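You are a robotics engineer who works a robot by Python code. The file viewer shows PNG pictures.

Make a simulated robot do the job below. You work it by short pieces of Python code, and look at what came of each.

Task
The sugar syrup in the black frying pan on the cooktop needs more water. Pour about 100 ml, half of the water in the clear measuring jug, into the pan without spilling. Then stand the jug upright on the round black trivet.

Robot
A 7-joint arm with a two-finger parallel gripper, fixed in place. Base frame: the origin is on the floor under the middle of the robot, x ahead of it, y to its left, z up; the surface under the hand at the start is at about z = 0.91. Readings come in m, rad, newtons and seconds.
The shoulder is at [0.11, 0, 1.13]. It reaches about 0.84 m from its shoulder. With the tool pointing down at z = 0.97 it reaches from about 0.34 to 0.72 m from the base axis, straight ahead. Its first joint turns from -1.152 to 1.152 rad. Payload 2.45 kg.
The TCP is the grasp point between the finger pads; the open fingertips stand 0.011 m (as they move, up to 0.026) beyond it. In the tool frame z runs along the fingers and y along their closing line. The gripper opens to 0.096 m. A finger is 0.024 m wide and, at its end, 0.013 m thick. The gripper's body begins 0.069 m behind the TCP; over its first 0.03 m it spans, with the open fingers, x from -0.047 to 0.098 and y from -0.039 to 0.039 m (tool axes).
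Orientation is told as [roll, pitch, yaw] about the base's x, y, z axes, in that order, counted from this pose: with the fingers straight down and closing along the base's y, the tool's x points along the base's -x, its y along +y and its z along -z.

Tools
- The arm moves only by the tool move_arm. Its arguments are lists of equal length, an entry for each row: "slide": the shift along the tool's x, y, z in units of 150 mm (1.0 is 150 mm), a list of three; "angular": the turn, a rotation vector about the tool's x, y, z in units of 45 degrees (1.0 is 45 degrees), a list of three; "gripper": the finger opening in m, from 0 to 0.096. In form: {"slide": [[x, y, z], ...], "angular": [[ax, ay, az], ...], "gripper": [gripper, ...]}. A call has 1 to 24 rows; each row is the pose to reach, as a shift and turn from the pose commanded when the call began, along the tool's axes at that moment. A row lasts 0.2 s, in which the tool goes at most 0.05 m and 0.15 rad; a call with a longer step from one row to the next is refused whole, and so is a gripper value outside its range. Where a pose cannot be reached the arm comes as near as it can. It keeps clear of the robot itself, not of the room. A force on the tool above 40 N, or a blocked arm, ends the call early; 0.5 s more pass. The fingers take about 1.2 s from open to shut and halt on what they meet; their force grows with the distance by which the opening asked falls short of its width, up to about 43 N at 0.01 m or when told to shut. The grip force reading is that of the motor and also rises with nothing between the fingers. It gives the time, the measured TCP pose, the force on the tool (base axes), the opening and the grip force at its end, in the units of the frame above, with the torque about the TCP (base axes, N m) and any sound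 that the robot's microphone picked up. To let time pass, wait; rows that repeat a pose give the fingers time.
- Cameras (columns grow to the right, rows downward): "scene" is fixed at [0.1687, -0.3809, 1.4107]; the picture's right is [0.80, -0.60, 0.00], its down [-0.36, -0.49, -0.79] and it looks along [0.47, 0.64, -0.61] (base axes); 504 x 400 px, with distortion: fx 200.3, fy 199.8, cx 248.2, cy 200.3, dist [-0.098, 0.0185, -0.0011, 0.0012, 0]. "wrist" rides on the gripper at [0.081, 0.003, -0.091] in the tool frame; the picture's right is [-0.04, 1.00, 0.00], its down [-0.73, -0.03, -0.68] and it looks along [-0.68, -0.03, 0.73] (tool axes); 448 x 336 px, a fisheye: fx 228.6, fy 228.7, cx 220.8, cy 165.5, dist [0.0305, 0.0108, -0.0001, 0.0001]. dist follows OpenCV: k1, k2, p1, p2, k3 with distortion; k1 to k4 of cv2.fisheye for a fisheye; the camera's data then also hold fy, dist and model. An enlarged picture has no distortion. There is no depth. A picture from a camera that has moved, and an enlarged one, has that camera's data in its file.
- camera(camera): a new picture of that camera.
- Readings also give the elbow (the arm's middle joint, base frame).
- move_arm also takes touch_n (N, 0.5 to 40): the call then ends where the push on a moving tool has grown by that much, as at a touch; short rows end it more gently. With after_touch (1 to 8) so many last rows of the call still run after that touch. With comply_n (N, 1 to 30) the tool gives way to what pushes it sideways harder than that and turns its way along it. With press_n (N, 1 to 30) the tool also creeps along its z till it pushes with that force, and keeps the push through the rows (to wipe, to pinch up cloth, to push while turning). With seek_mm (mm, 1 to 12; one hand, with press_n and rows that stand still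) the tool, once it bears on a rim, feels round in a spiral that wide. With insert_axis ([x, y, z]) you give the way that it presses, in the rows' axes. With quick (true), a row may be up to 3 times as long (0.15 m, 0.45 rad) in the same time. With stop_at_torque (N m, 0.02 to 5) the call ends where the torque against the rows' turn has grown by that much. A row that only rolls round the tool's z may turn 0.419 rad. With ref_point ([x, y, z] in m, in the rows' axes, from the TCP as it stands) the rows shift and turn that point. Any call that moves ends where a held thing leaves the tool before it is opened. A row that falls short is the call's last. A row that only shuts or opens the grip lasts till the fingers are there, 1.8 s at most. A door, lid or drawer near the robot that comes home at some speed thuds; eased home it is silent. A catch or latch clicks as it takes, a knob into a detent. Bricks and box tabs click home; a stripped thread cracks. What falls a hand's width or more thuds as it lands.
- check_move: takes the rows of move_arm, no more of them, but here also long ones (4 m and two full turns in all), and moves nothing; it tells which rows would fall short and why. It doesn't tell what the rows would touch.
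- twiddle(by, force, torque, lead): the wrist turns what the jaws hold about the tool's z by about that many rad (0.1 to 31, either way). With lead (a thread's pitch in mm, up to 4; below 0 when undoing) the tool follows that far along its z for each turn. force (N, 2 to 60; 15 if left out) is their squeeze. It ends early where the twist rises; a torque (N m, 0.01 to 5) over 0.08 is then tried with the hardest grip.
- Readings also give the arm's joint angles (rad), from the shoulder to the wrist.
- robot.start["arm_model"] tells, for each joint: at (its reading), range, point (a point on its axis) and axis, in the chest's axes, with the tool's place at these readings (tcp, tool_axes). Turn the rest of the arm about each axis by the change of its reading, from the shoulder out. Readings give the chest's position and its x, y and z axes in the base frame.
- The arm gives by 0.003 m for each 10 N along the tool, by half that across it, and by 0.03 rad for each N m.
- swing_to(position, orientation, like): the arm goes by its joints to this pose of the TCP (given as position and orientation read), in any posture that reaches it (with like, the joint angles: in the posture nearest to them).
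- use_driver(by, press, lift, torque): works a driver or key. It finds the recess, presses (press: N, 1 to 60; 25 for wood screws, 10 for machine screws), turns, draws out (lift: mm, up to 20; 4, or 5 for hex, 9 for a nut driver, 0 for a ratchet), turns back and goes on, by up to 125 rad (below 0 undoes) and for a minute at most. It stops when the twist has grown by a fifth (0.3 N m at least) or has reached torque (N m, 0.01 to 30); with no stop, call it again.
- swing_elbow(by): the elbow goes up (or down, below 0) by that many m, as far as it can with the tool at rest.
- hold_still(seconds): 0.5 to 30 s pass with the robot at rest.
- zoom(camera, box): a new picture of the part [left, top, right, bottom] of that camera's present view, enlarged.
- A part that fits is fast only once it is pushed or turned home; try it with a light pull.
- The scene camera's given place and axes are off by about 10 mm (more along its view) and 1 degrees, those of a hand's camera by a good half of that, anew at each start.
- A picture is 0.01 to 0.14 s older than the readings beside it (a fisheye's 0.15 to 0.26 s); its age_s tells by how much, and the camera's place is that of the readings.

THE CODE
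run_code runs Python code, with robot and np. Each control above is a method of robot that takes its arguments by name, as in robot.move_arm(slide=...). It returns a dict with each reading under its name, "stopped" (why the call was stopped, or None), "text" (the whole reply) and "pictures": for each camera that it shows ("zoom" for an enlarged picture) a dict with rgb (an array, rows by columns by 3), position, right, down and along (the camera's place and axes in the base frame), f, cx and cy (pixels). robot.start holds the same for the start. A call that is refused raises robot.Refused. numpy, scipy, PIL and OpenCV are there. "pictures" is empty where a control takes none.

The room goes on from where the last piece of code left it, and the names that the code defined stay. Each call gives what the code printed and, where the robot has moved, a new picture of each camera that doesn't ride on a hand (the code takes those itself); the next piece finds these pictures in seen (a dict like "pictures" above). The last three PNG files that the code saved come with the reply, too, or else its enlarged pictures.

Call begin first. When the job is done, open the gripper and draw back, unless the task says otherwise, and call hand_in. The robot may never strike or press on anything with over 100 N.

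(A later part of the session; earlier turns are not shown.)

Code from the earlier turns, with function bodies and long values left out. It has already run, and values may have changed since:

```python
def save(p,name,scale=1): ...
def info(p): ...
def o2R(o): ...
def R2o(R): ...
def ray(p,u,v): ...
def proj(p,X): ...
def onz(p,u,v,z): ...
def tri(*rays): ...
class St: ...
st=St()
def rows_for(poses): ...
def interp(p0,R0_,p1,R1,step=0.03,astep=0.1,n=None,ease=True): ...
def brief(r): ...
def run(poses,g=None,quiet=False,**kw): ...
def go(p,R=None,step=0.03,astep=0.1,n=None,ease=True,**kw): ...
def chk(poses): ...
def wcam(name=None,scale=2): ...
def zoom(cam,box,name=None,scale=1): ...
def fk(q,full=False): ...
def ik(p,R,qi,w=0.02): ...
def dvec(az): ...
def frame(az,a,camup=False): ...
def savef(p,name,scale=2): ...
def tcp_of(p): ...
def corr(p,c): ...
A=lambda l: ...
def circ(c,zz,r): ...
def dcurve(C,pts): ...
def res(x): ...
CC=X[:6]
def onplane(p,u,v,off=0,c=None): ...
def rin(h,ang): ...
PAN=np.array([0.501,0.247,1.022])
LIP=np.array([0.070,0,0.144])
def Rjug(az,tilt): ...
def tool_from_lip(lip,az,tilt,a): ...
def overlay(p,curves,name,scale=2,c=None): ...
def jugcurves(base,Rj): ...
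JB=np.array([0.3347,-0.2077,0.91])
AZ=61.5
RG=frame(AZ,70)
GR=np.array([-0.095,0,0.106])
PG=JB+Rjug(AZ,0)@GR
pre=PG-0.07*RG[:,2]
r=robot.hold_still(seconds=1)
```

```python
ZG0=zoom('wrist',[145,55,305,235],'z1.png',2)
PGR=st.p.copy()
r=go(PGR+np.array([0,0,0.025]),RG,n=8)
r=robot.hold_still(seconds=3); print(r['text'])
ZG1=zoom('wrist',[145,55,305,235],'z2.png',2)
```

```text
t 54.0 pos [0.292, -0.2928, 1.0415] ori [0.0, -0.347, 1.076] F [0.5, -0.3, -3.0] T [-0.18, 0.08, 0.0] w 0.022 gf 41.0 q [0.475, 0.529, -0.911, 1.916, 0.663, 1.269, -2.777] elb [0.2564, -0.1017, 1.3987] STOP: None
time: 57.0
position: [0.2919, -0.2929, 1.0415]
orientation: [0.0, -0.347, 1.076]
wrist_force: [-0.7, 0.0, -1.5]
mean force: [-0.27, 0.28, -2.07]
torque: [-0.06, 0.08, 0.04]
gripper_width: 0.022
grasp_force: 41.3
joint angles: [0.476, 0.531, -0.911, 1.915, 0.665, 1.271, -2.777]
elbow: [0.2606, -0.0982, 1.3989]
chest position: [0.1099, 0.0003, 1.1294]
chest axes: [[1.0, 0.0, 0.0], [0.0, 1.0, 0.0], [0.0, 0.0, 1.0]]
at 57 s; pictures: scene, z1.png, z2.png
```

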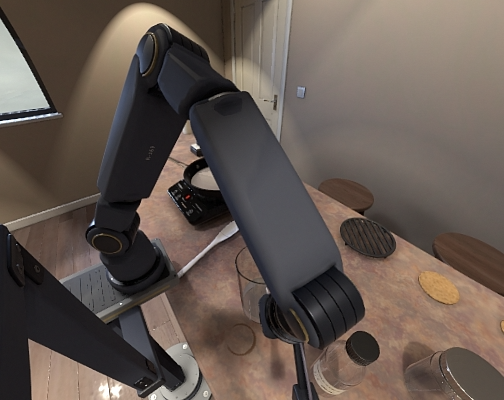

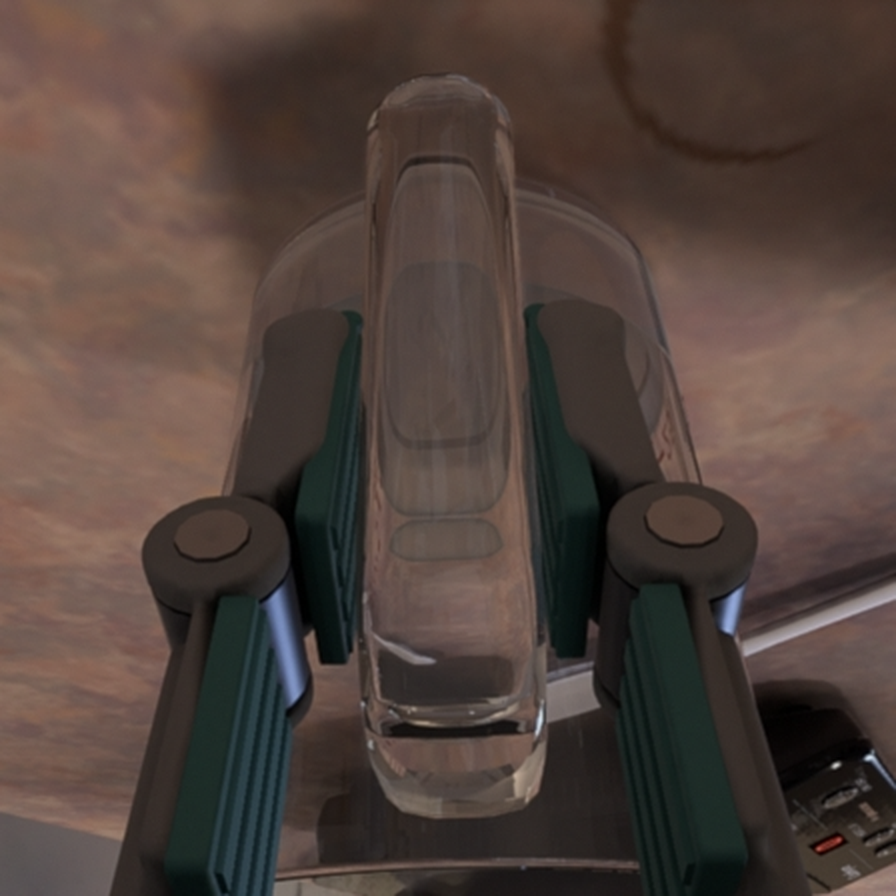

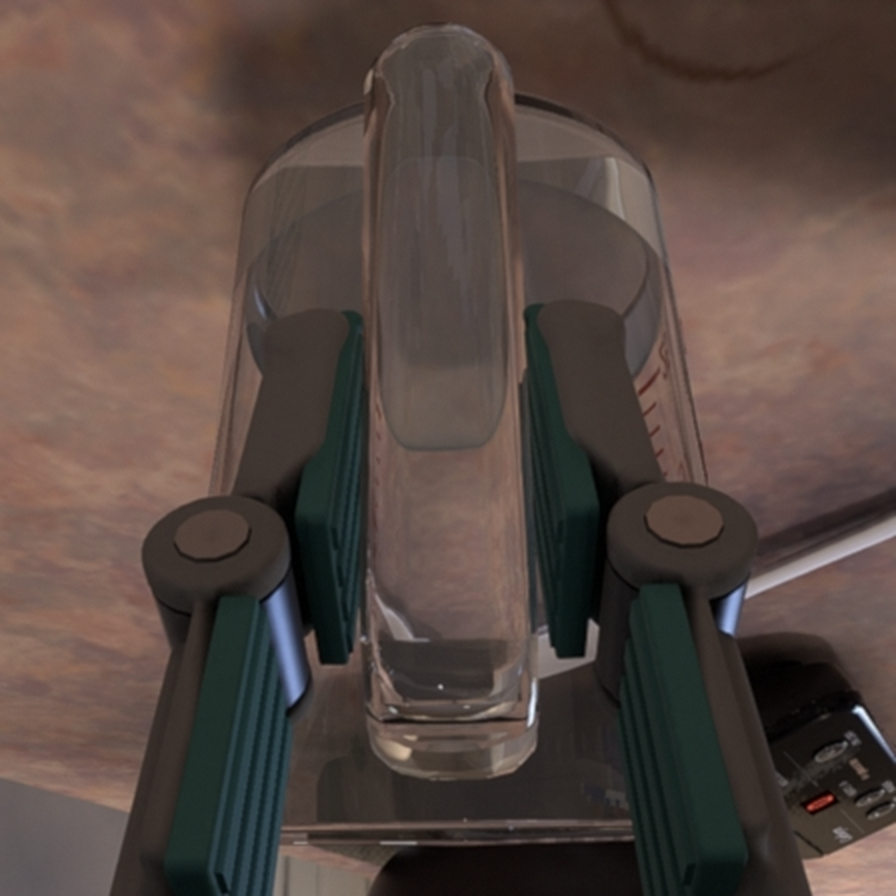

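```python
SZ=zoom('scene',[215,230,315,340],'z1.png',2)
r=go(PGR+np.array([0,0,0.001]),RG,n=12)
r=robot.hold_still(seconds=2); print(r['text'])
ZG2=zoom('wrist',[145,55,305,235],'z2.png',2); print(info(ZG2))
def tool_pt(p,u,v,y,c=CC):
    q=corr(p,c); t,Rt=tcp_of(p); o,d=ray(q,u,v); o=Rt.T@(o-t); d=Rt.T@d
    return o,d
def pair(p,a,b,wd,c=CC):
    o,d1=tool_pt(p,a[0]/2,a[1]/2,0,c); o,d2=tool_pt(p,b[0]/2,b[1]/2,0,c)
    n1=np.hypot(d1[0],d1[2]); n2=np.hypot(d2[0],d2[2]); d1/=n1; d2/=n2
    s=wd/(d2[1]-d1[1]); return o+s*(d1+d2)/2
for c in (CC,np.zeros(6)):
  print('pads',[pair(ZG0,a,b,0.022,c) for a,b in [((361,315),(527,308)),((328,512),(565,505)),((348,660),(556,655))]])
  print('handle',[pair(ZG0,a,b,0.022,c) for a,b in [((367,135),(513,130)),((364,315),(522,308)),((362,512),(535,505)),((361,660),(546,655)),((365,735),(547,730))]])
```

```text
t 59.6 pos [0.2912, -0.2913, 1.0191] ori [0.0, -0.358, 1.075] F [0.1, -1.9, -0.2] T [0.19, -0.08, 0.04] w 0.022 gf 40.5 q [0.513, 0.576, -0.871, 1.937, 0.707, 1.227, -2.82] elb [0.2648, -0.1115, 1.3925] STOP: None
time: 61.6
position: [0.2911, -0.2913, 1.019]
orientation: [0.0, -0.356, 1.076]
wrist_force: [0.3, 0.1, -0.6]
mean force: [0.47, 0.41, -0.92]
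torque: [0.1, -0.03, 0.0]
gripper_width: 0.022
grasp_force: 41.2
joint angles: [0.513, 0.576, -0.871, 1.937, 0.707, 1.225, -2.82]
elbow: [0.2646, -0.1095, 1.3918]
chest position: [0.1099, 0.0003, 1.1294]
chest axes: [[1.0, 0.0, 0.0], [0.0, 1.0, 0.0], [0.0, 0.0, 1.0]]
{'position': array([ 0.236 , -0.3858,  1.0758]), 'right': array([-0.861 ,  0.5084,  0.0113]), 'down': array([0.2388, 0.3845, 0.8916]), 'along': array([ 0.449 ,  0.7705, -0.4526]), 'f': 514.4, 'cx': 212.4, 'cy': 279.8, 'age_s': 0.221}
pads [array([0.013 , 0.    , 0.0228]), array([ 0.0199,  0.0002, -0.0263]), array([-0.0002, -0.    , -0.0267])]
handle [array([0.0235, 0.0001, 0.0579]), array([ 0.0096, -0.0002,  0.029 ]), array([-0.0027, -0.0002,  0.0009]), array([-0.0103, -0.0001, -0.0176]), array([-0.0185, -0.0002, -0.0224])]
pads [array([0.0141, 0.0017, 0.03  ]), array([ 0.0211,  0.0015, -0.019 ]), array([ 0.001 ,  0.0015, -0.0194])]
handle [array([0.0246, 0.0019, 0.0651]), array([0.0107, 0.0016, 0.0362]), array([-0.0015,  0.0016,  0.0081]), array([-0.0092,  0.0016, -0.0104]), array([-0.0173,  0.0017, -0.0151])]
at 62 s; pictures: scene, z1.png, z2.png
```

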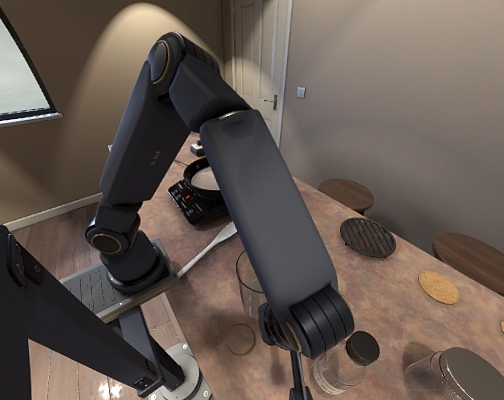

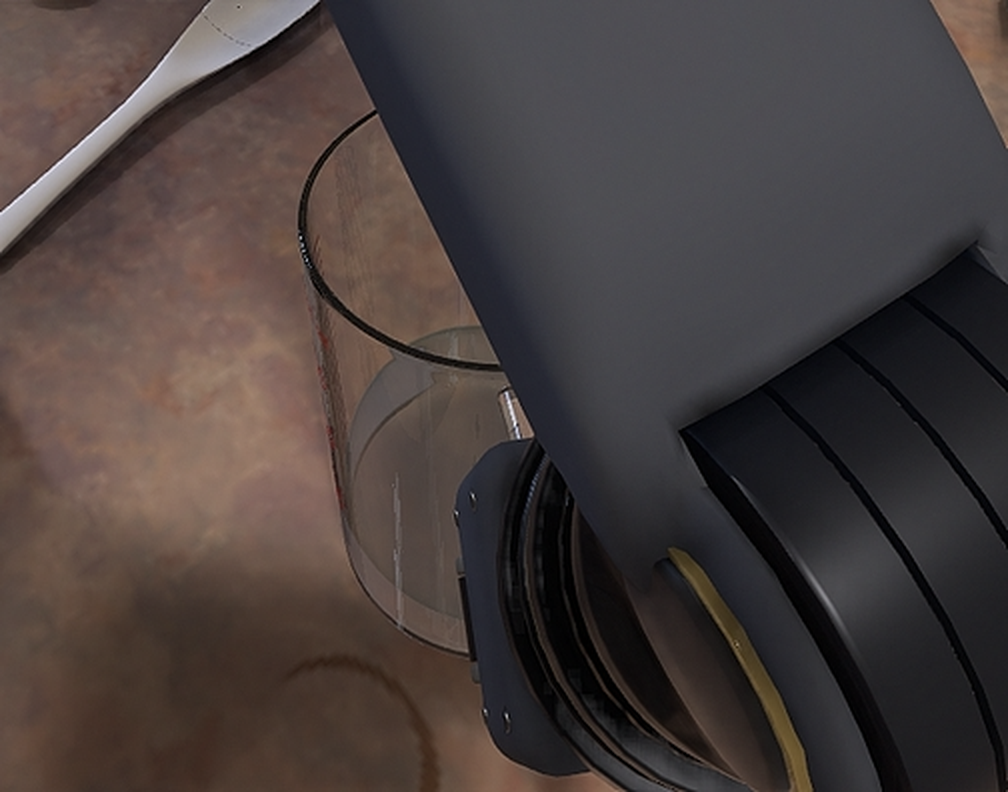

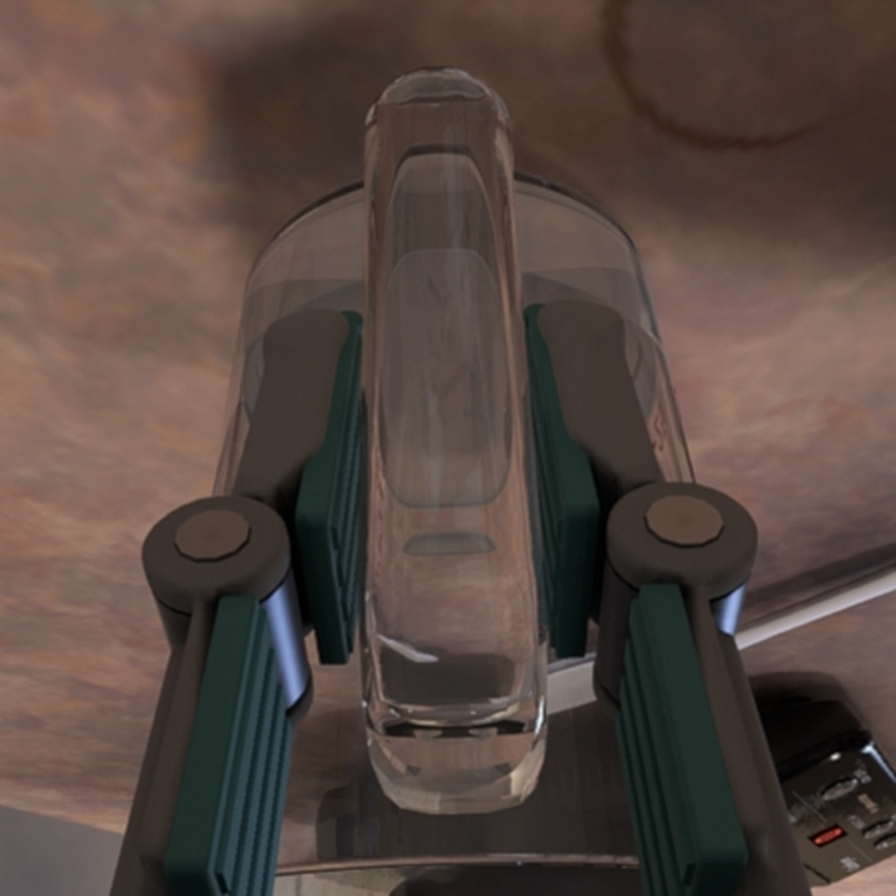

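```python
r=go(PGR+np.array([0,0,-0.001]),RG,n=4)
r=go(st.p,RG,n=1,g=0.026)
r=go(st.p,RG,n=1,g=0.05)
r=go(PGR-0.065*RG[:,2]+0.01*dvec(AZ),RG,step=0.015)
RG2=frame(AZ,85)
r=go(JB+Rjug(AZ,0)@np.array([-0.078,0,0.19]),RG2,step=0.015,astep=0.06)
robot.hold_still(seconds=0.5)
W11=wcam('w.png')
ZW11=zoom('wrist',[145,20,305,220])
overlay(ZW11,jugcurves(JB,Rjug(AZ,0)),'z1.png',2,CC)
```

```text
t 62.5 pos [0.2906, -0.2935, 1.0173] ori [0.001, -0.354, 1.076] F [-0.7, -0.2, 1.0] T [0.13, 0.01, 0.05] w 0.022 gf 40.7 q [0.518, 0.581, -0.867, 1.934, 0.707, 1.225, -2.824] elb [0.2668, -0.1129, 1.3886] STOP: None
t 63.5 pos [0.2916, -0.2927, 1.0152] ori [0.004, -0.346, 1.075] F [-0.6, 0.2, -0.2] T [-0.01, 0.03, -0.01] w 0.0266 gf 0.1 q [0.508, 0.579, -0.869, 1.941, 0.705, 1.213, -2.819] elb [0.2696, -0.1098, 1.3877] STOP: None
t 64.7 pos [0.2916, -0.2927, 1.0151] ori [0.004, -0.346, 1.075] F [-0.1, 1.1, -0.6] T [0.0, 0.01, -0.02] w 0.0497 gf 0.0 q [0.508, 0.579, -0.869, 1.941, 0.705, 1.213, -2.819] elb [0.2696, -0.1098, 1.3877] STOP: None
t 66.4 pos [0.2861, -0.3029, 1.0777] ori [0.004, -0.346, 1.075] F [0.0, 0.1, -0.6] T [-0.02, -0.02, 0.02] w 0.0497 gf 0.0 q [0.48, 0.487, -0.941, 1.834, 0.606, 1.365, -2.728] elb [0.2437, -0.0954, 1.4091] STOP: None
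t 68.1 pos [0.2954, -0.2774, 1.1006] ori [0.001, -0.089, 1.074] F [-0.1, 0.3, -0.4] T [0.0, -0.01, 0.01] w 0.0497 gf 0.0 q [0.094, 0.264, -1.08, 1.967, 0.337, 1.127, -2.395] elb [0.2039, -0.0326, 1.4416] STOP: None
at 69 s; pictures: scene, w.png, z1.png
```

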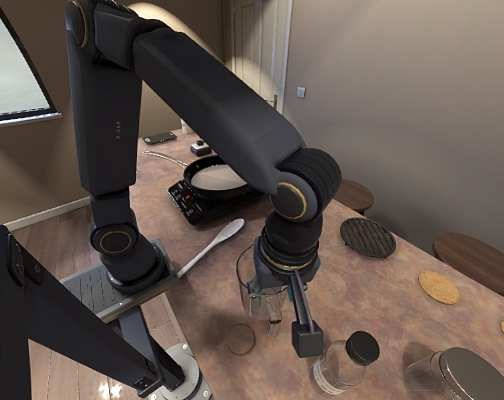

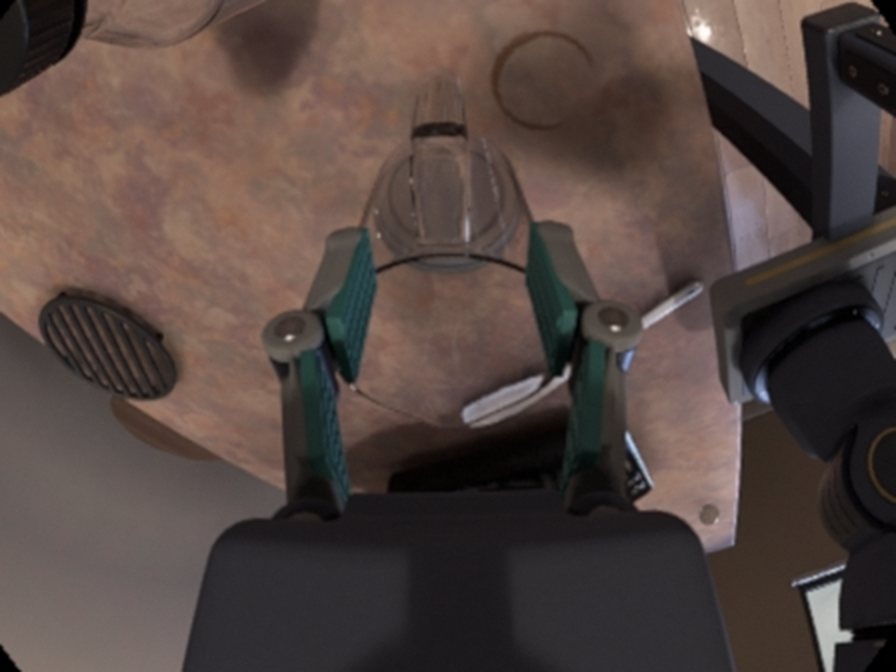

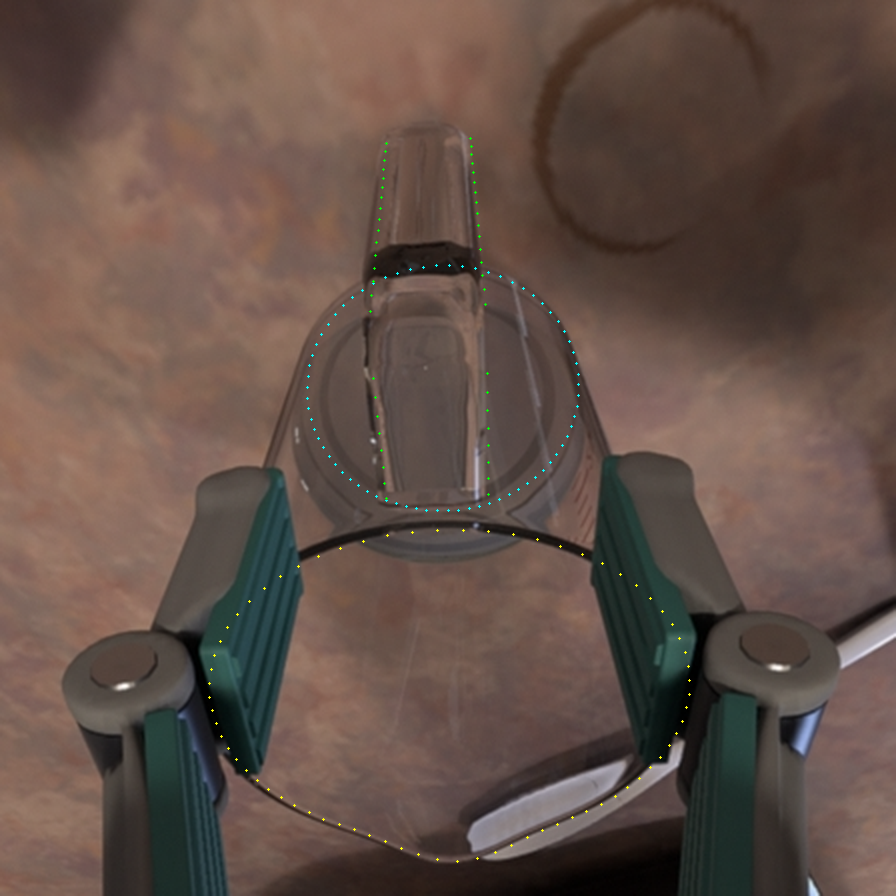

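```python
JB=JB+Rjug(AZ,0)@np.array([-0.001,-0.001,0])
def jp(x,y,z): return JB+Rjug(AZ,0)@np.array([x,y,z])
r=go(jp(-0.077,-0.0005,0.175),RG2,n=3,g=0.034)
r=go(jp(-0.076,-0.0005,0.132),RG2,step=0.01,touch_n=4)
r=robot.hold_still(seconds=1); brief(r)
print(Rjug(AZ,0).T@(np.array(r['position'])-JB))
ZW12=zoom('wrist',[145,55,305,235],'z2.png',2)
overlay(ZW12,jugcurves(JB,Rjug(AZ,0)),'z1.png',2,CC)
SZ=zoom('scene',[225,255,305,340],'z3.png',2)
```

```text
t 69.5 pos [0.2976, -0.2775, 1.0858] ori [0.001, -0.09, 1.073] F [0.2, 0.7, -0.5] T [-0.04, 0.0, 0.0] w 0.0336 gf 0.1 q [0.122, 0.295, -1.056, 1.991, 0.37, 1.089, -2.426] elb [0.2132, -0.0352, 1.4346] STOP: None
t 71.7 pos [0.2968, -0.276, 1.0425] ori [-0.001, -0.091, 1.071] F [-0.1, 0.2, 0.2] T [0.0, 0.03, 0.02] w 0.0336 gf 0.1 q [0.185, 0.387, -1.004, 2.063, 0.483, 0.979, -2.531] elb [0.2386, -0.046, 1.4216] STOP: None
t 72.7 pos [0.2969, -0.2761, 1.0428] ori [-0.001, -0.09, 1.072] F [0.5, 0.6, -1.5] T [0.0, 0.02, 0.0] w 0.0336 gf 0.1 q [0.183, 0.387, -1.004, 2.063, 0.482, 0.979, -2.531] elb [0.2386, -0.046, 1.4216] STOP: None
[-0.0771  0.0016  0.1328]
at 73 s; pictures: scene, z2.png, z1.png, z3.png
```

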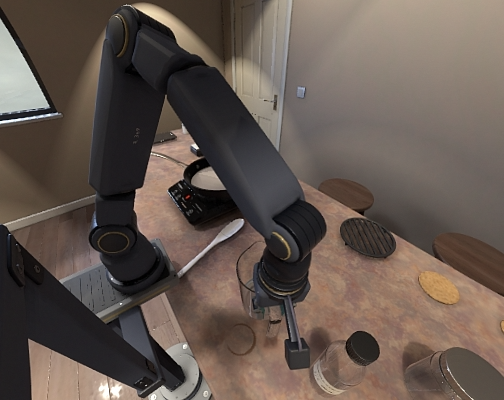

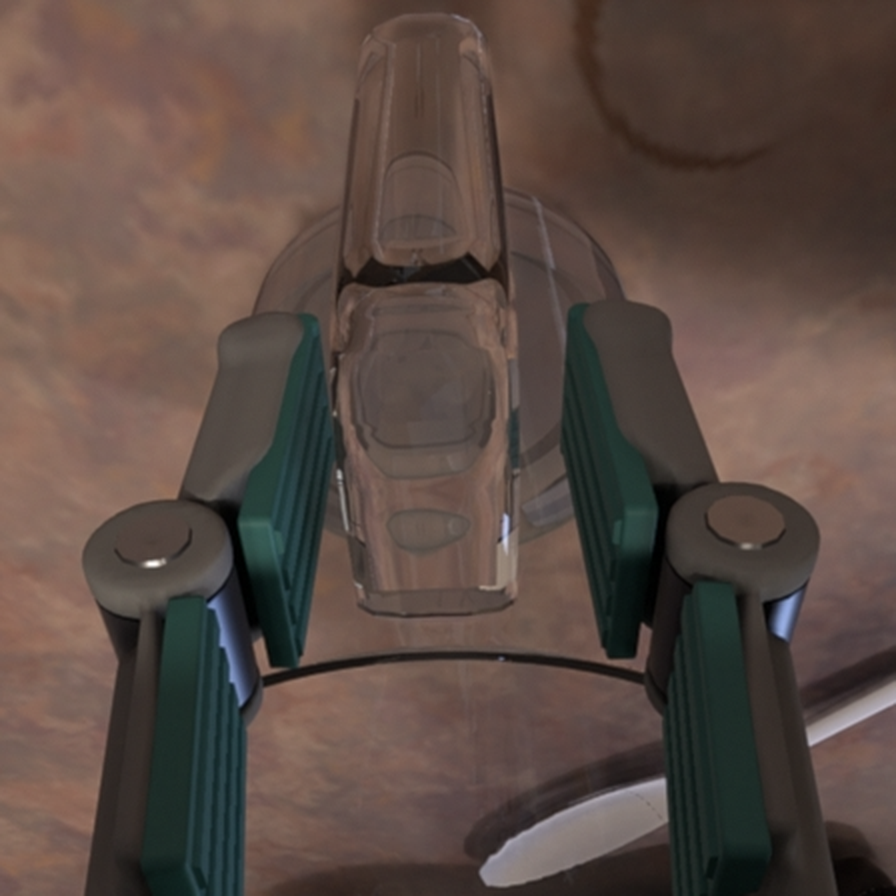

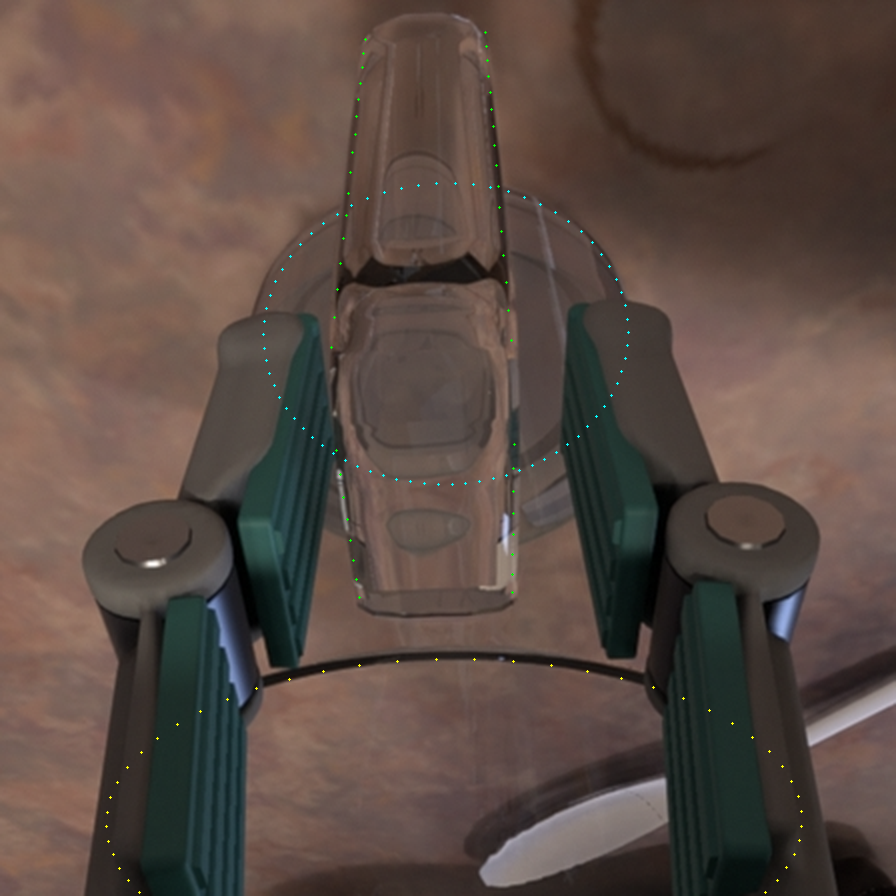

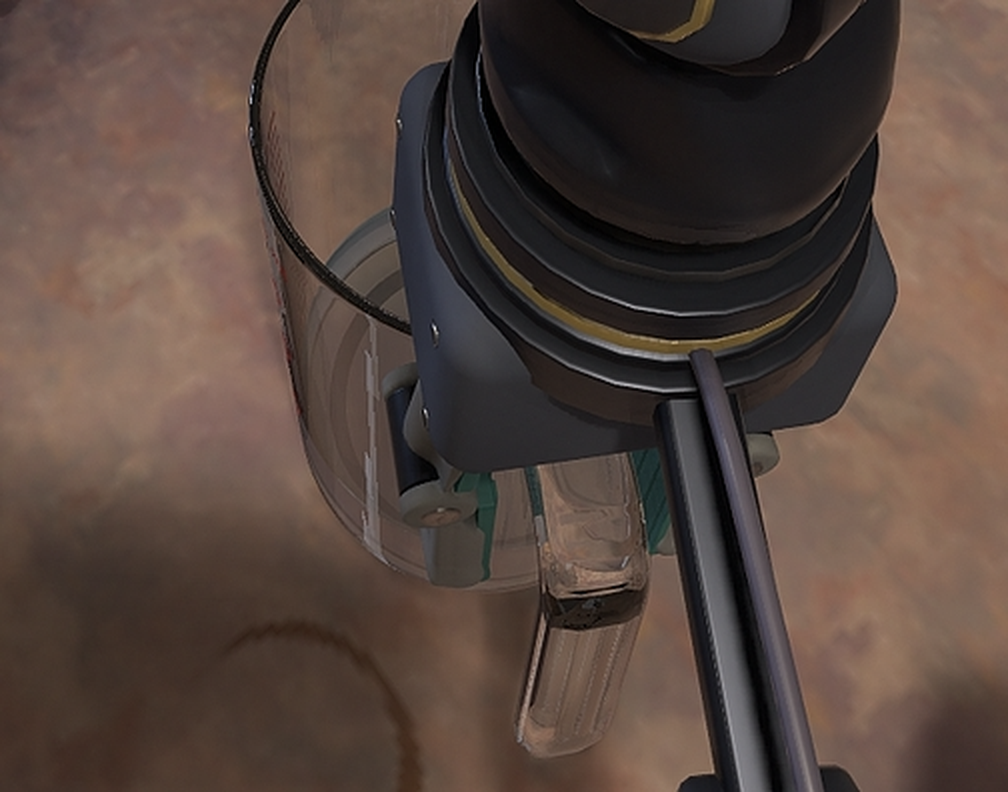

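```python
r=go(jp(-0.0685,-0.002,0.132),RG2,n=5,g=0.030)
r=robot.hold_still(seconds=0.5)
print(Rjug(AZ,0).T@(np.array(r['position'])-JB))
ZW13=zoom('wrist',[145,55,305,235])
overlay(ZW13,jugcurves(JB,Rjug(AZ,0)),'z1.png',2,CC)
for g in (0.025,0.019,0.0):
    r=go(st.p,RG2,n=1,g=g)
r=robot.hold_still(seconds=2); print(r['text'])
print(Rjug(AZ,0).T@(np.array(r['position'])-JB))
ZG3=zoom('wrist',[145,55,305,235])
overlay(ZG3,jugcurves(JB,Rjug(AZ,0)),'z2.png',2,CC)
SZ=zoom('scene',[225,255,305,340],'z3.png',2)
```

```text
t 74.1 pos [0.3019, -0.2722, 1.0434] ori [0.0, -0.09, 1.072] F [-0.1, -0.5, -0.9] T [0.03, -0.01, 0.0] w 0.0296 gf 0.0 q [0.162, 0.38, -1.002, 2.07, 0.478, 0.972, -2.506] elb [0.2395, -0.0438, 1.4244] STOP: None
[-0.0712 -0.001   0.1334]
t 75.4 pos [0.302, -0.2721, 1.0434] ori [0.001, -0.093, 1.072] F [-0.6, -0.1, 0.3] T [-0.02, 0.04, 0.0] w 0.0246 gf 0.1 q [0.162, 0.38, -1.002, 2.07, 0.48, 0.974, -2.508] elb [0.2395, -0.0438, 1.4244] STOP: None
t 76.2 pos [0.302, -0.2722, 1.0434] ori [0.001, -0.093, 1.072] F [-0.3, -0.9, 0.3] T [-0.01, 0.0, 0.06] w 0.0212 gf 7.9 q [0.164, 0.38, -1.002, 2.07, 0.478, 0.974, -2.508] elb [0.2395, -0.0438, 1.4244] STOP: None
t 76.8 pos [0.302, -0.2722, 1.0434] ori [-0.001, -0.091, 1.073] F [-0.2, -0.5, 0.1] T [0.03, -0.02, 0.05] w 0.0212 gf 37.5 q [0.164, 0.38, -1.0, 2.07, 0.478, 0.974, -2.51] elb [0.2395, -0.0438, 1.4244] STOP: None
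time: 78.8
position: [0.3021, -0.2722, 1.0434]
orientation: [0.0, -0.091, 1.075]
wrist_force: [-0.2, -0.5, -0.4]
mean force: [0.24, -0.32, 0.15]
torque: [0.06, -0.01, -0.04]
gripper_width: 0.0212
grasp_force: 41.2
joint angles: [0.164, 0.382, -1.002, 2.07, 0.48, 0.974, -2.508]
elbow: [0.2395, -0.0438, 1.4244]
chest position: [0.1099, 0.0003, 1.1294]
chest axes: [[1.0, 0.0, 0.0], [0.0, 1.0, 0.0], [0.0, 0.0, 1.0]]
[-0.0712 -0.0011  0.1334]
at 79 s; pictures: scene, z1.png, z2.png, z3.png
```

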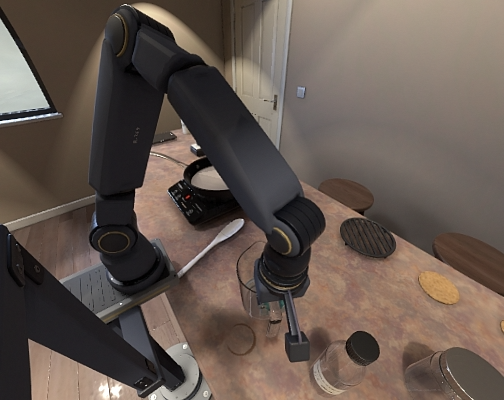

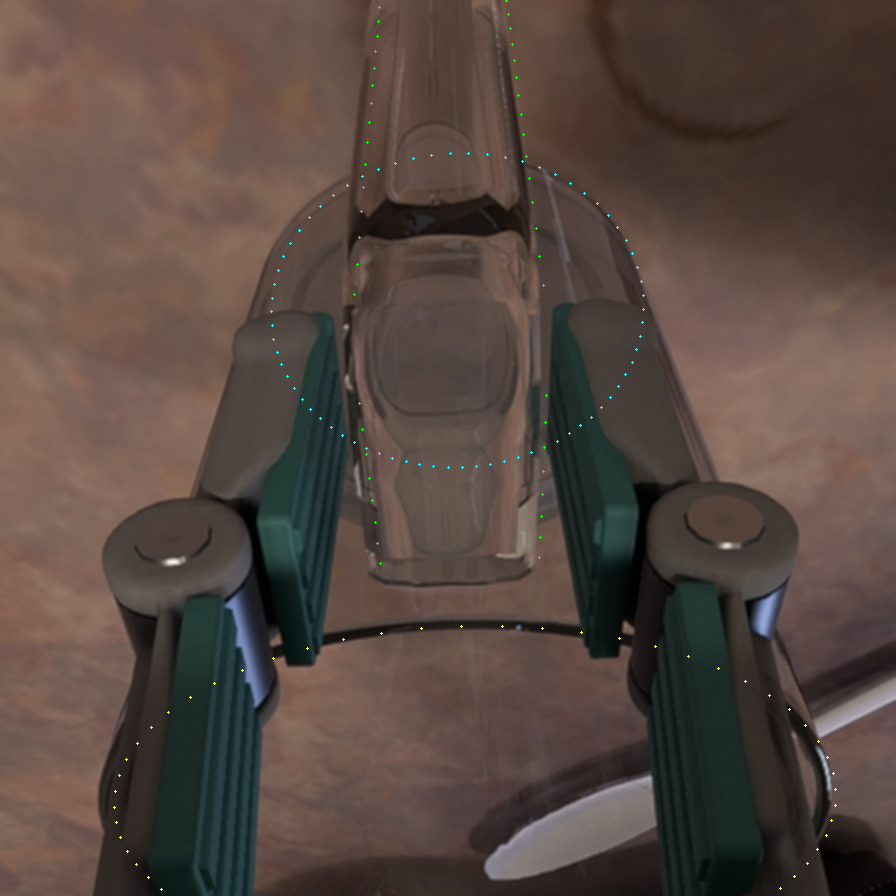

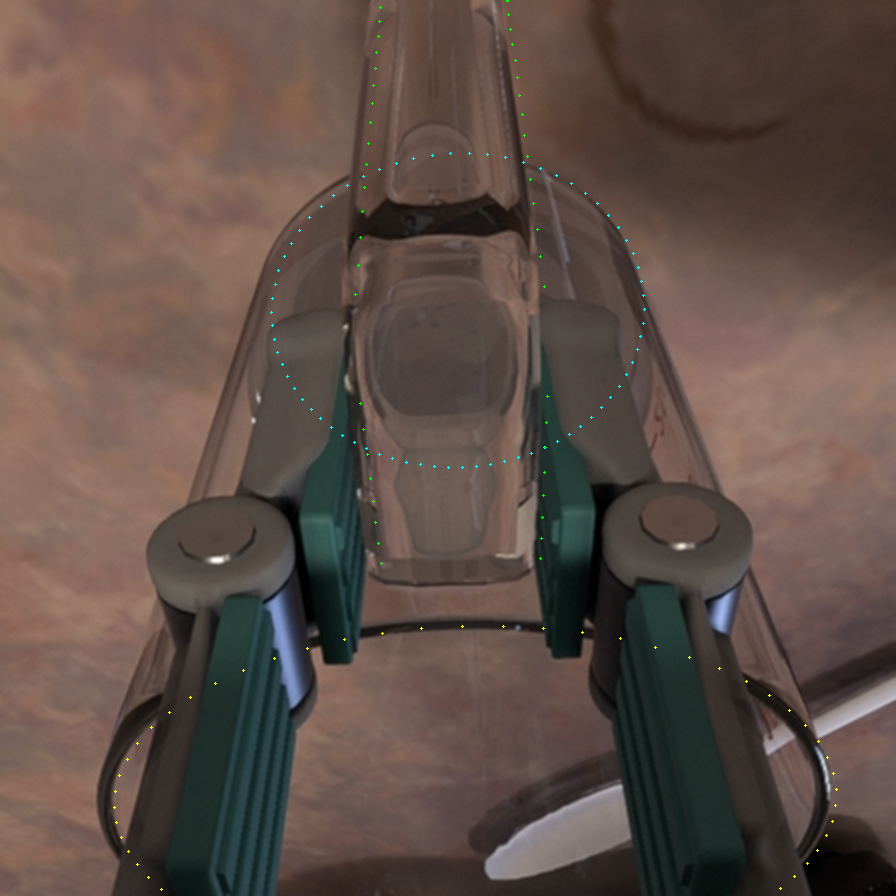

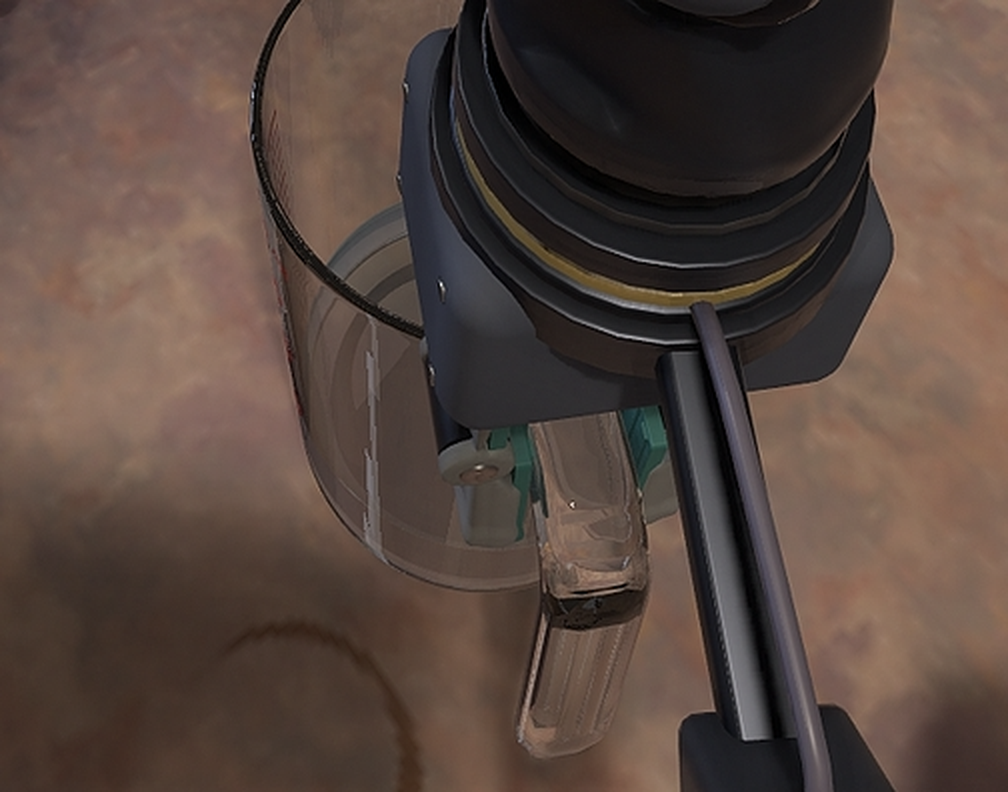

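```python
PG2=st.p.copy(); r0=r
GRJ=Rjug(AZ,0).T@(np.array(r['position'])-JB); RTJ=Rjug(AZ,0).T@o2R(r['orientation'])
ZG3=zoom('wrist',[130,20,320,235],'z1.png',2)
r=go(PG2+np.array([0,0,0.028]),RG2,n=10)
r=robot.hold_still(seconds=2); print(r['text'])
ZG4=zoom('wrist',[130,20,320,235],'z2.png',2)
r=robot.hold_still(seconds=5); print(r['text'])
ZG5=zoom('wrist',[130,20,320,235],'z3.png',2)
```

```text
t 81.0 pos [0.3019, -0.271, 1.07] ori [-0.001, -0.085, 1.075] F [0.2, -0.5, -2.2] T [-0.22, 0.13, 0.01] w 0.0212 gf 41.2 q [0.113, 0.319, -1.04, 2.028, 0.4, 1.037, -2.435] elb [0.2226, -0.0379, 1.4336] STOP: None
time: 83.0
position: [0.3018, -0.2711, 1.0699]
orientation: [0.0, -0.084, 1.074]
wrist_force: [-0.5, 0.3, -3.4]
mean force: [-0.14, -0.07, -3.61]
torque: [-0.21, 0.13, -0.01]
gripper_width: 0.0209
grasp_force: 41.6
joint angles: [0.115, 0.319, -1.04, 2.028, 0.4, 1.035, -2.435]
elbow: [0.2226, -0.0379, 1.4336]
chest position: [0.1099, 0.0003, 1.1294]
chest axes: [[1.0, 0.0, 0.0], [0.0, 1.0, 0.0], [0.0, 0.0, 1.0]]
time: 88.0
position: [0.3018, -0.2711, 1.0699]
orientation: [0.0, -0.084, 1.074]
wrist_force: [1.2, 0.8, -2.9]
mean force: [-0.07, 0.08, -3.36]
torque: [-0.23, 0.11, 0.05]
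gripper_width: 0.0209
grasp_force: 41.1
joint angles: [0.115, 0.319, -1.04, 2.028, 0.4, 1.035, -2.435]
elbow: [0.2226, -0.0379, 1.4336]
chest position: [0.1099, 0.0003, 1.1294]
chest axes: [[1.0, 0.0, 0.0], [0.0, 1.0, 0.0], [0.0, 0.0, 1.0]]
at 88 s; pictures: scene, z1.png, z2.png, z3.png
```

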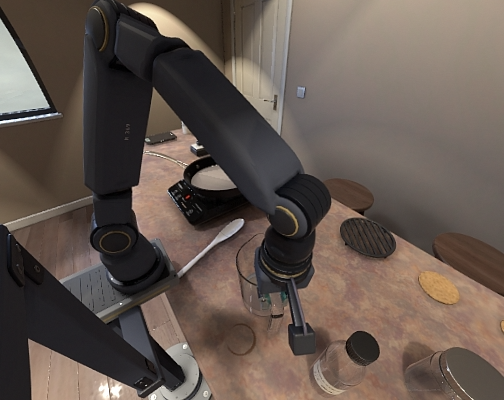

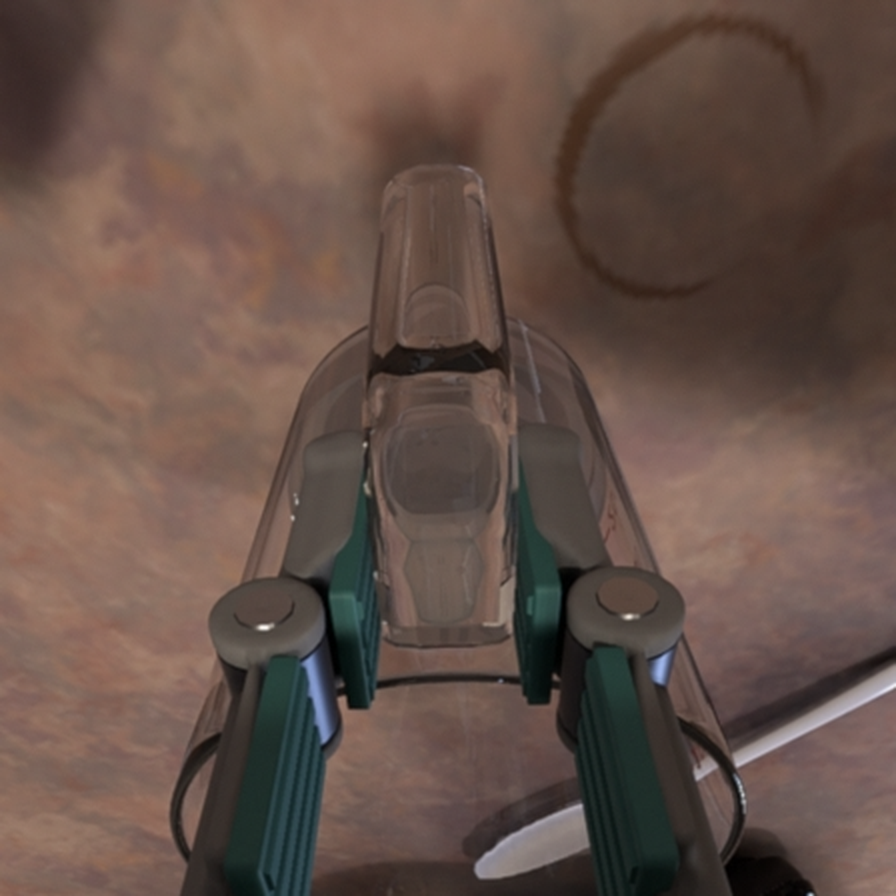

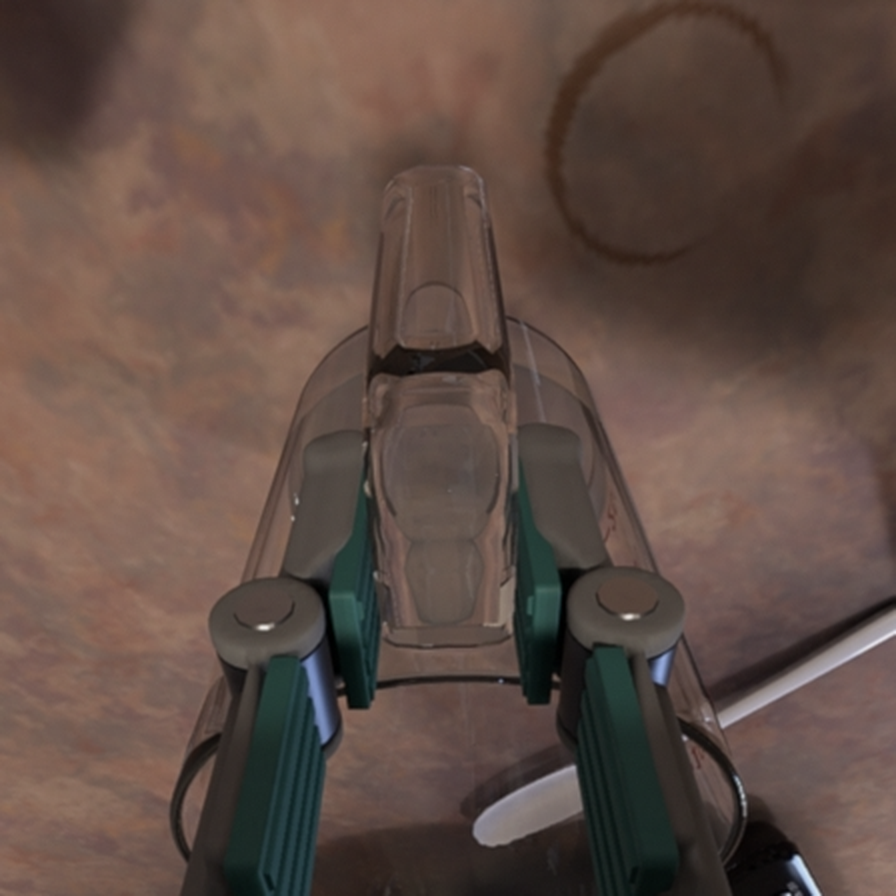

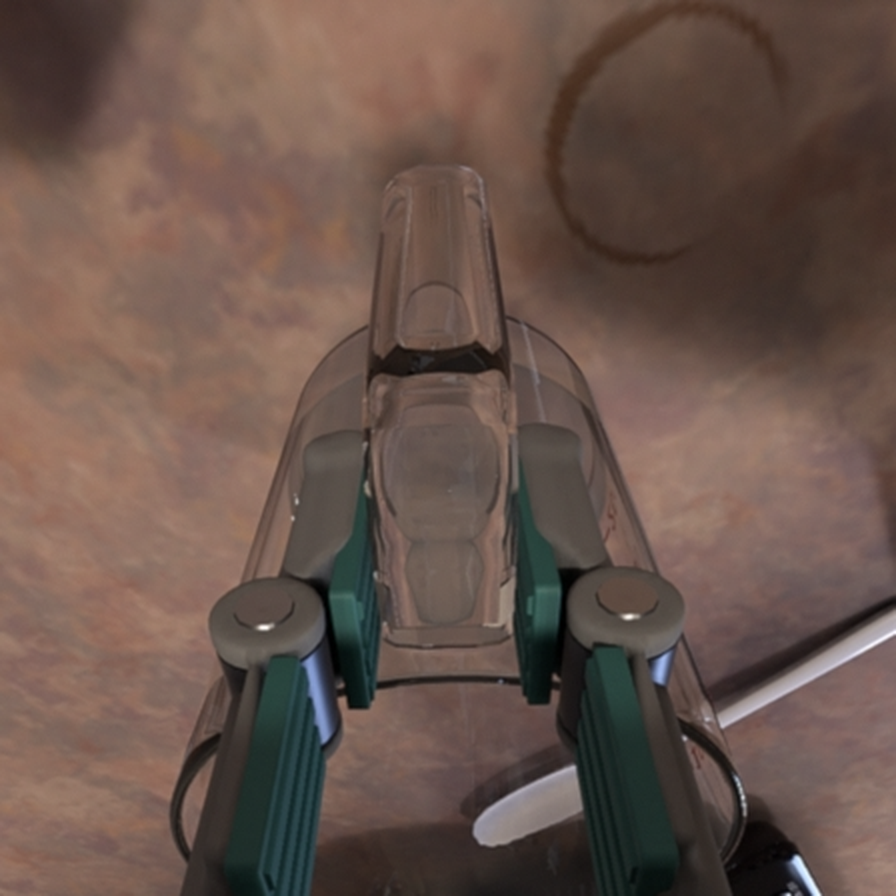

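```python
print(GRJ, R2o(RTJ))
RTJ=frame(0,85)
def jpose(base,az,tilt=0):
    Rj=Rjug(az,tilt); return np.array(base)+Rj@GRJ,Rj@RTJ
def lpose(lip,az,tilt):
    Rj=Rjug(az,tilt); return np.array(lip)+Rj@(GRJ-LIP),Rj@RTJ
r=go(*jpose([0.37,-0.17,0.99],AZ),step=0.012)
r=go(*jpose([0.52,-0.03,1.03],110),step=0.014,astep=0.06)
for az in (110,120,130,140):
    q=np.array(st.last['joint angles']); print('az',az)
    for tl in (0,30,55,72):
        t=np.radians(tl); lz=1.04+0.144*np.cos(t)-0.022*np.sin(t)
        p,R=lpose([PAN[0],PAN[1],lz],az,tl)
        q,e1,e2=ik(p,R,q); P=fk(q,True)[2]; print('  ',tl,p,q.round(2),round(e1+e2,3),P[3].round(2),P[5].round(2))
WF=[]
for i in range(3):
    r=robot.hold_still(seconds=15); WF.append(r['mean force'])
print(WF)
W12=wcam('w.png')
```

```text
[-0.0712 -0.0011  0.1334] [ 0.     -0.091   0.0016]
t 90.3 pos [0.3349, -0.2334, 1.1231] ori [-0.001, -0.086, 1.075] F [0.6, 0.2, -4.1] T [-0.22, 0.11, -0.02] w 0.0209 gf 41.4 q [-0.169, 0.154, -1.119, 1.965, 0.234, 1.154, -2.122] elb [0.1733, -0.0151, 1.4468] STOP: None
t 96.6 pos [0.5434, -0.0972, 1.1634] ori [0.002, -0.086, 1.916] F [-0.5, -0.2, -3.7] T [-0.23, -0.05, -0.01] w 0.0209 gf 41.8 q [-0.222, 0.51, -0.735, 1.346, 0.393, 1.478, -2.424] elb [0.2849, 0.0165, 1.4026] STOP: None
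az 110
   0 [0.5504 0.1147 1.1734] [-0.65  0.5  -0.67  1.31  0.39  1.47 -1.94] 0.0 [0.26 0.09 1.4 ] [0.56 0.1  1.39]
   30 [0.5457 0.1275 1.2151] [-1.    0.53 -0.84  1.24 -0.04  1.48 -1.68] 0.0 [0.22 0.14 1.4 ] [0.51 0.21 1.41]
   55 [0.5327 0.1631 1.2142] [-1.09  0.6  -0.62  1.26 -0.52  1.56 -1.34] 0.0 [0.22 0.17 1.38] [0.48 0.32 1.35]
   72 [0.5204 0.1969 1.1946] [-1.09  0.73 -0.43  1.25 -0.79  1.7  -1.13] 0.0 [0.23 0.2  1.35] [0.45 0.38 1.28]
az 120
   0 [0.5726 0.1252 1.1734] [-0.59  0.59 -0.63  1.16  0.41  1.54 -2.09] 0.0 [0.28 0.1  1.39] [0.58 0.11 1.39]
   30 [0.5658 0.137  1.2151] [-0.97  0.55 -0.82  1.21 -0.02  1.42 -1.84] 0.0 [0.23 0.14 1.39] [0.52 0.22 1.41]
   55 [0.5468 0.1699 1.2142] [-1.09  0.55 -0.57  1.33 -0.59  1.43 -1.4 ] 0.0 [0.21 0.16 1.39] [0.46 0.31 1.35]
   72 [0.5288 0.201  1.1946] [-1.09  0.64 -0.35  1.38 -0.9   1.57 -1.12] 0.0 [0.22 0.18 1.37] [0.43 0.37 1.28]
az 130
   0 [0.5927 0.1395 1.1734] [-0.54  0.68 -0.59  0.99  0.43  1.61 -2.22] 0.0 [0.31 0.1  1.37] [0.6  0.12 1.39]
   30 [0.5839 0.15   1.2151] [-0.95  0.57 -0.79  1.17 -0.    1.36 -2.  ] 0.0 [0.24 0.14 1.39] [0.53 0.22 1.41]
   55 [0.5595 0.179  1.2142] [-1.09  0.5  -0.54  1.4  -0.65  1.29 -1.47] 0.0 [0.2  0.15 1.4 ] [0.45 0.31 1.35]
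   72 [0.5364 0.2066 1.1946] [-1.09  0.56 -0.3   1.51 -1.01  1.43 -1.12] 0.0 [0.21 0.17 1.39] [0.41 0.36 1.28]
az 140
   0 [0.6099 0.1571 1.1734] [-0.49  0.78 -0.56  0.79  0.45  1.7  -2.33] 0.0 [0.33 0.1  1.34] [0.62 0.14 1.39]
   30 [0.5995 0.1658 1.2151] [-0.92  0.58 -0.76  1.14  0.03  1.31 -2.15] 0.0 [0.24 0.14 1.39] [0.53 0.22 1.41]
   55 [0.5704 0.1902 1.2142] [-1.09  0.45 -0.51  1.46 -0.7   1.15 -1.55] 0.0 [0.2  0.14 1.41] [0.44 0.3  1.35]
   72 [0.5429 0.2133 1.1946] [-1.09  0.48 -0.28  1.63 -1.12  1.29 -1.12] 0.0 [0.2  0.15 1.4 ] [0.39 0.34 1.28]
[[-0.02, 0.04, -3.51], [0.0, -0.06, -3.51], [0.03, 0.05, -3.59]]
at 142 s; pictures: scene, w.png
```

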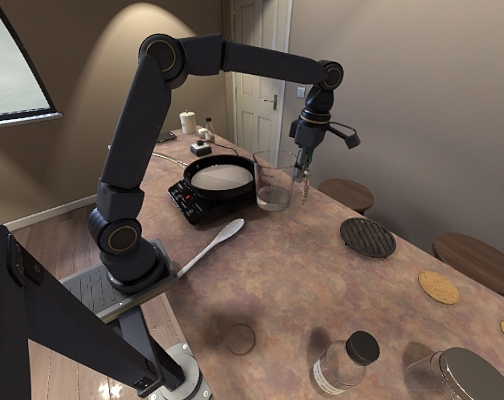

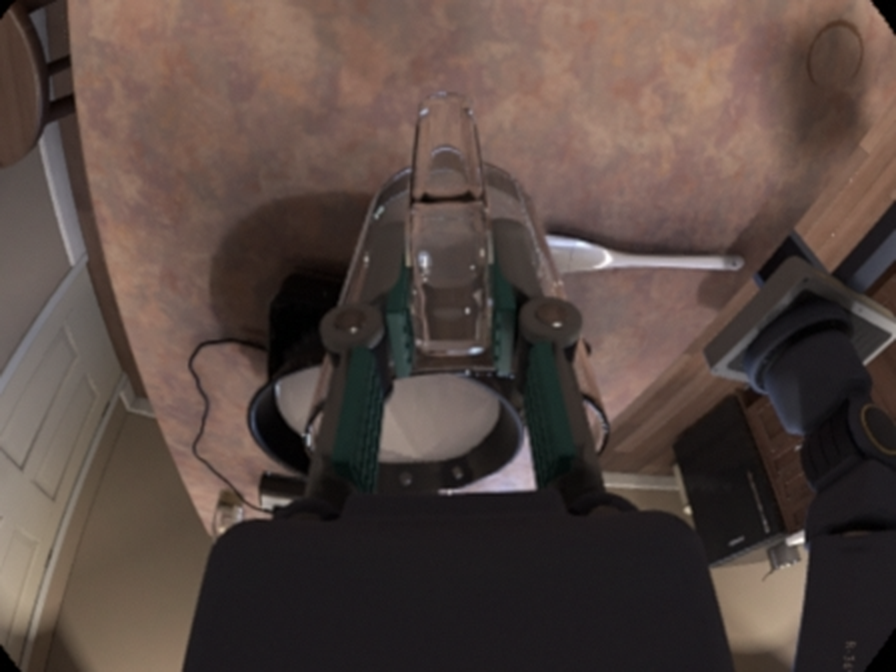

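```python
WPOSE=(st.p.copy(),st.R.copy())
SL0=zoom('scene',[240,140,320,220],'z1.png',2)
PAZ=130
def lipz(tl):
    t=np.radians(tl); return 1.042+0.144*np.cos(t)-0.022*np.sin(t)
def ppose(tl,off=0.0):
    return lpose(np.r_[PAN[:2]+off*dvec(PAZ)[:2],lipz(tl)],PAZ,tl)
p0=ppose(0)
path=[ppose(t) for t in np.linspace(0,74,22)]
print(chk([p0]+path)['text'])
r=go(*jpose([0.53,0.0,1.06],115),step=0.014,astep=0.06)
r=go(*lpose([PAN[0],PAN[1],1.20],PAZ,0),step=0.014,astep=0.06)
def tilt(a,b,rate,**kw):
    n=max(int(np.ceil(abs(b-a)/(rate*0.2))),1); s=np.arange(1,n+1)/n
    return run([ppose(a+(b-a)*x) for x in s],**kw)
r=go(*ppose(10),step=0.01,astep=0.03)
r=tilt(10,45,9)
robot.hold_still(seconds=1)
SP=zoom('scene',[170,100,290,215],'z2.png',2)
W13=wcam('w.png')
```

```text
every row is in reach
t 143.0 pos [0.5601, -0.0648, 1.194] ori [0.0, -0.086, 2.009] F [-0.4, 0.1, -4.2] T [-0.21, -0.13, 0.01] w 0.0209 gf 40.8 q [-0.241, 0.527, -0.693, 1.201, 0.384, 1.587, -2.407] elb [0.2901, 0.0259, 1.4002] STOP: None
t 147.8 pos [0.5903, 0.1384, 1.1896] ori [0.0, -0.088, 2.267] F [-0.7, 1.1, -3.8] T [-0.16, -0.16, -0.02] w 0.0209 gf 41.4 q [-0.524, 0.677, -0.59, 0.935, 0.426, 1.667, -2.201] elb [0.3098, 0.0971, 1.3697] STOP: None
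t 149.9 pos [0.5922, 0.138, 1.1961] ori [-0.001, 0.084, 2.264] F [0.4, 0.3, -3.6] T [-0.17, -0.14, 0.03] w 0.0209 gf 41.3 q [-0.646, 0.625, -0.646, 1.023, 0.291, 1.545, -2.161] elb [0.2848, 0.1085, 1.378] STOP: None
t 154.3 pos [0.569, 0.165, 1.222] ori [-0.001, 0.691, 2.268] F [0.4, -0.4, -3.0] T [0.04, 0.04, 0.02] w 0.0209 gf 41.1 q [-1.026, 0.49, -0.609, 1.309, -0.421, 1.29, -1.682] elb [0.2116, 0.1408, 1.4044] STOP: None
at 155 s; pictures: scene, z1.png, z2.png, w.png
```

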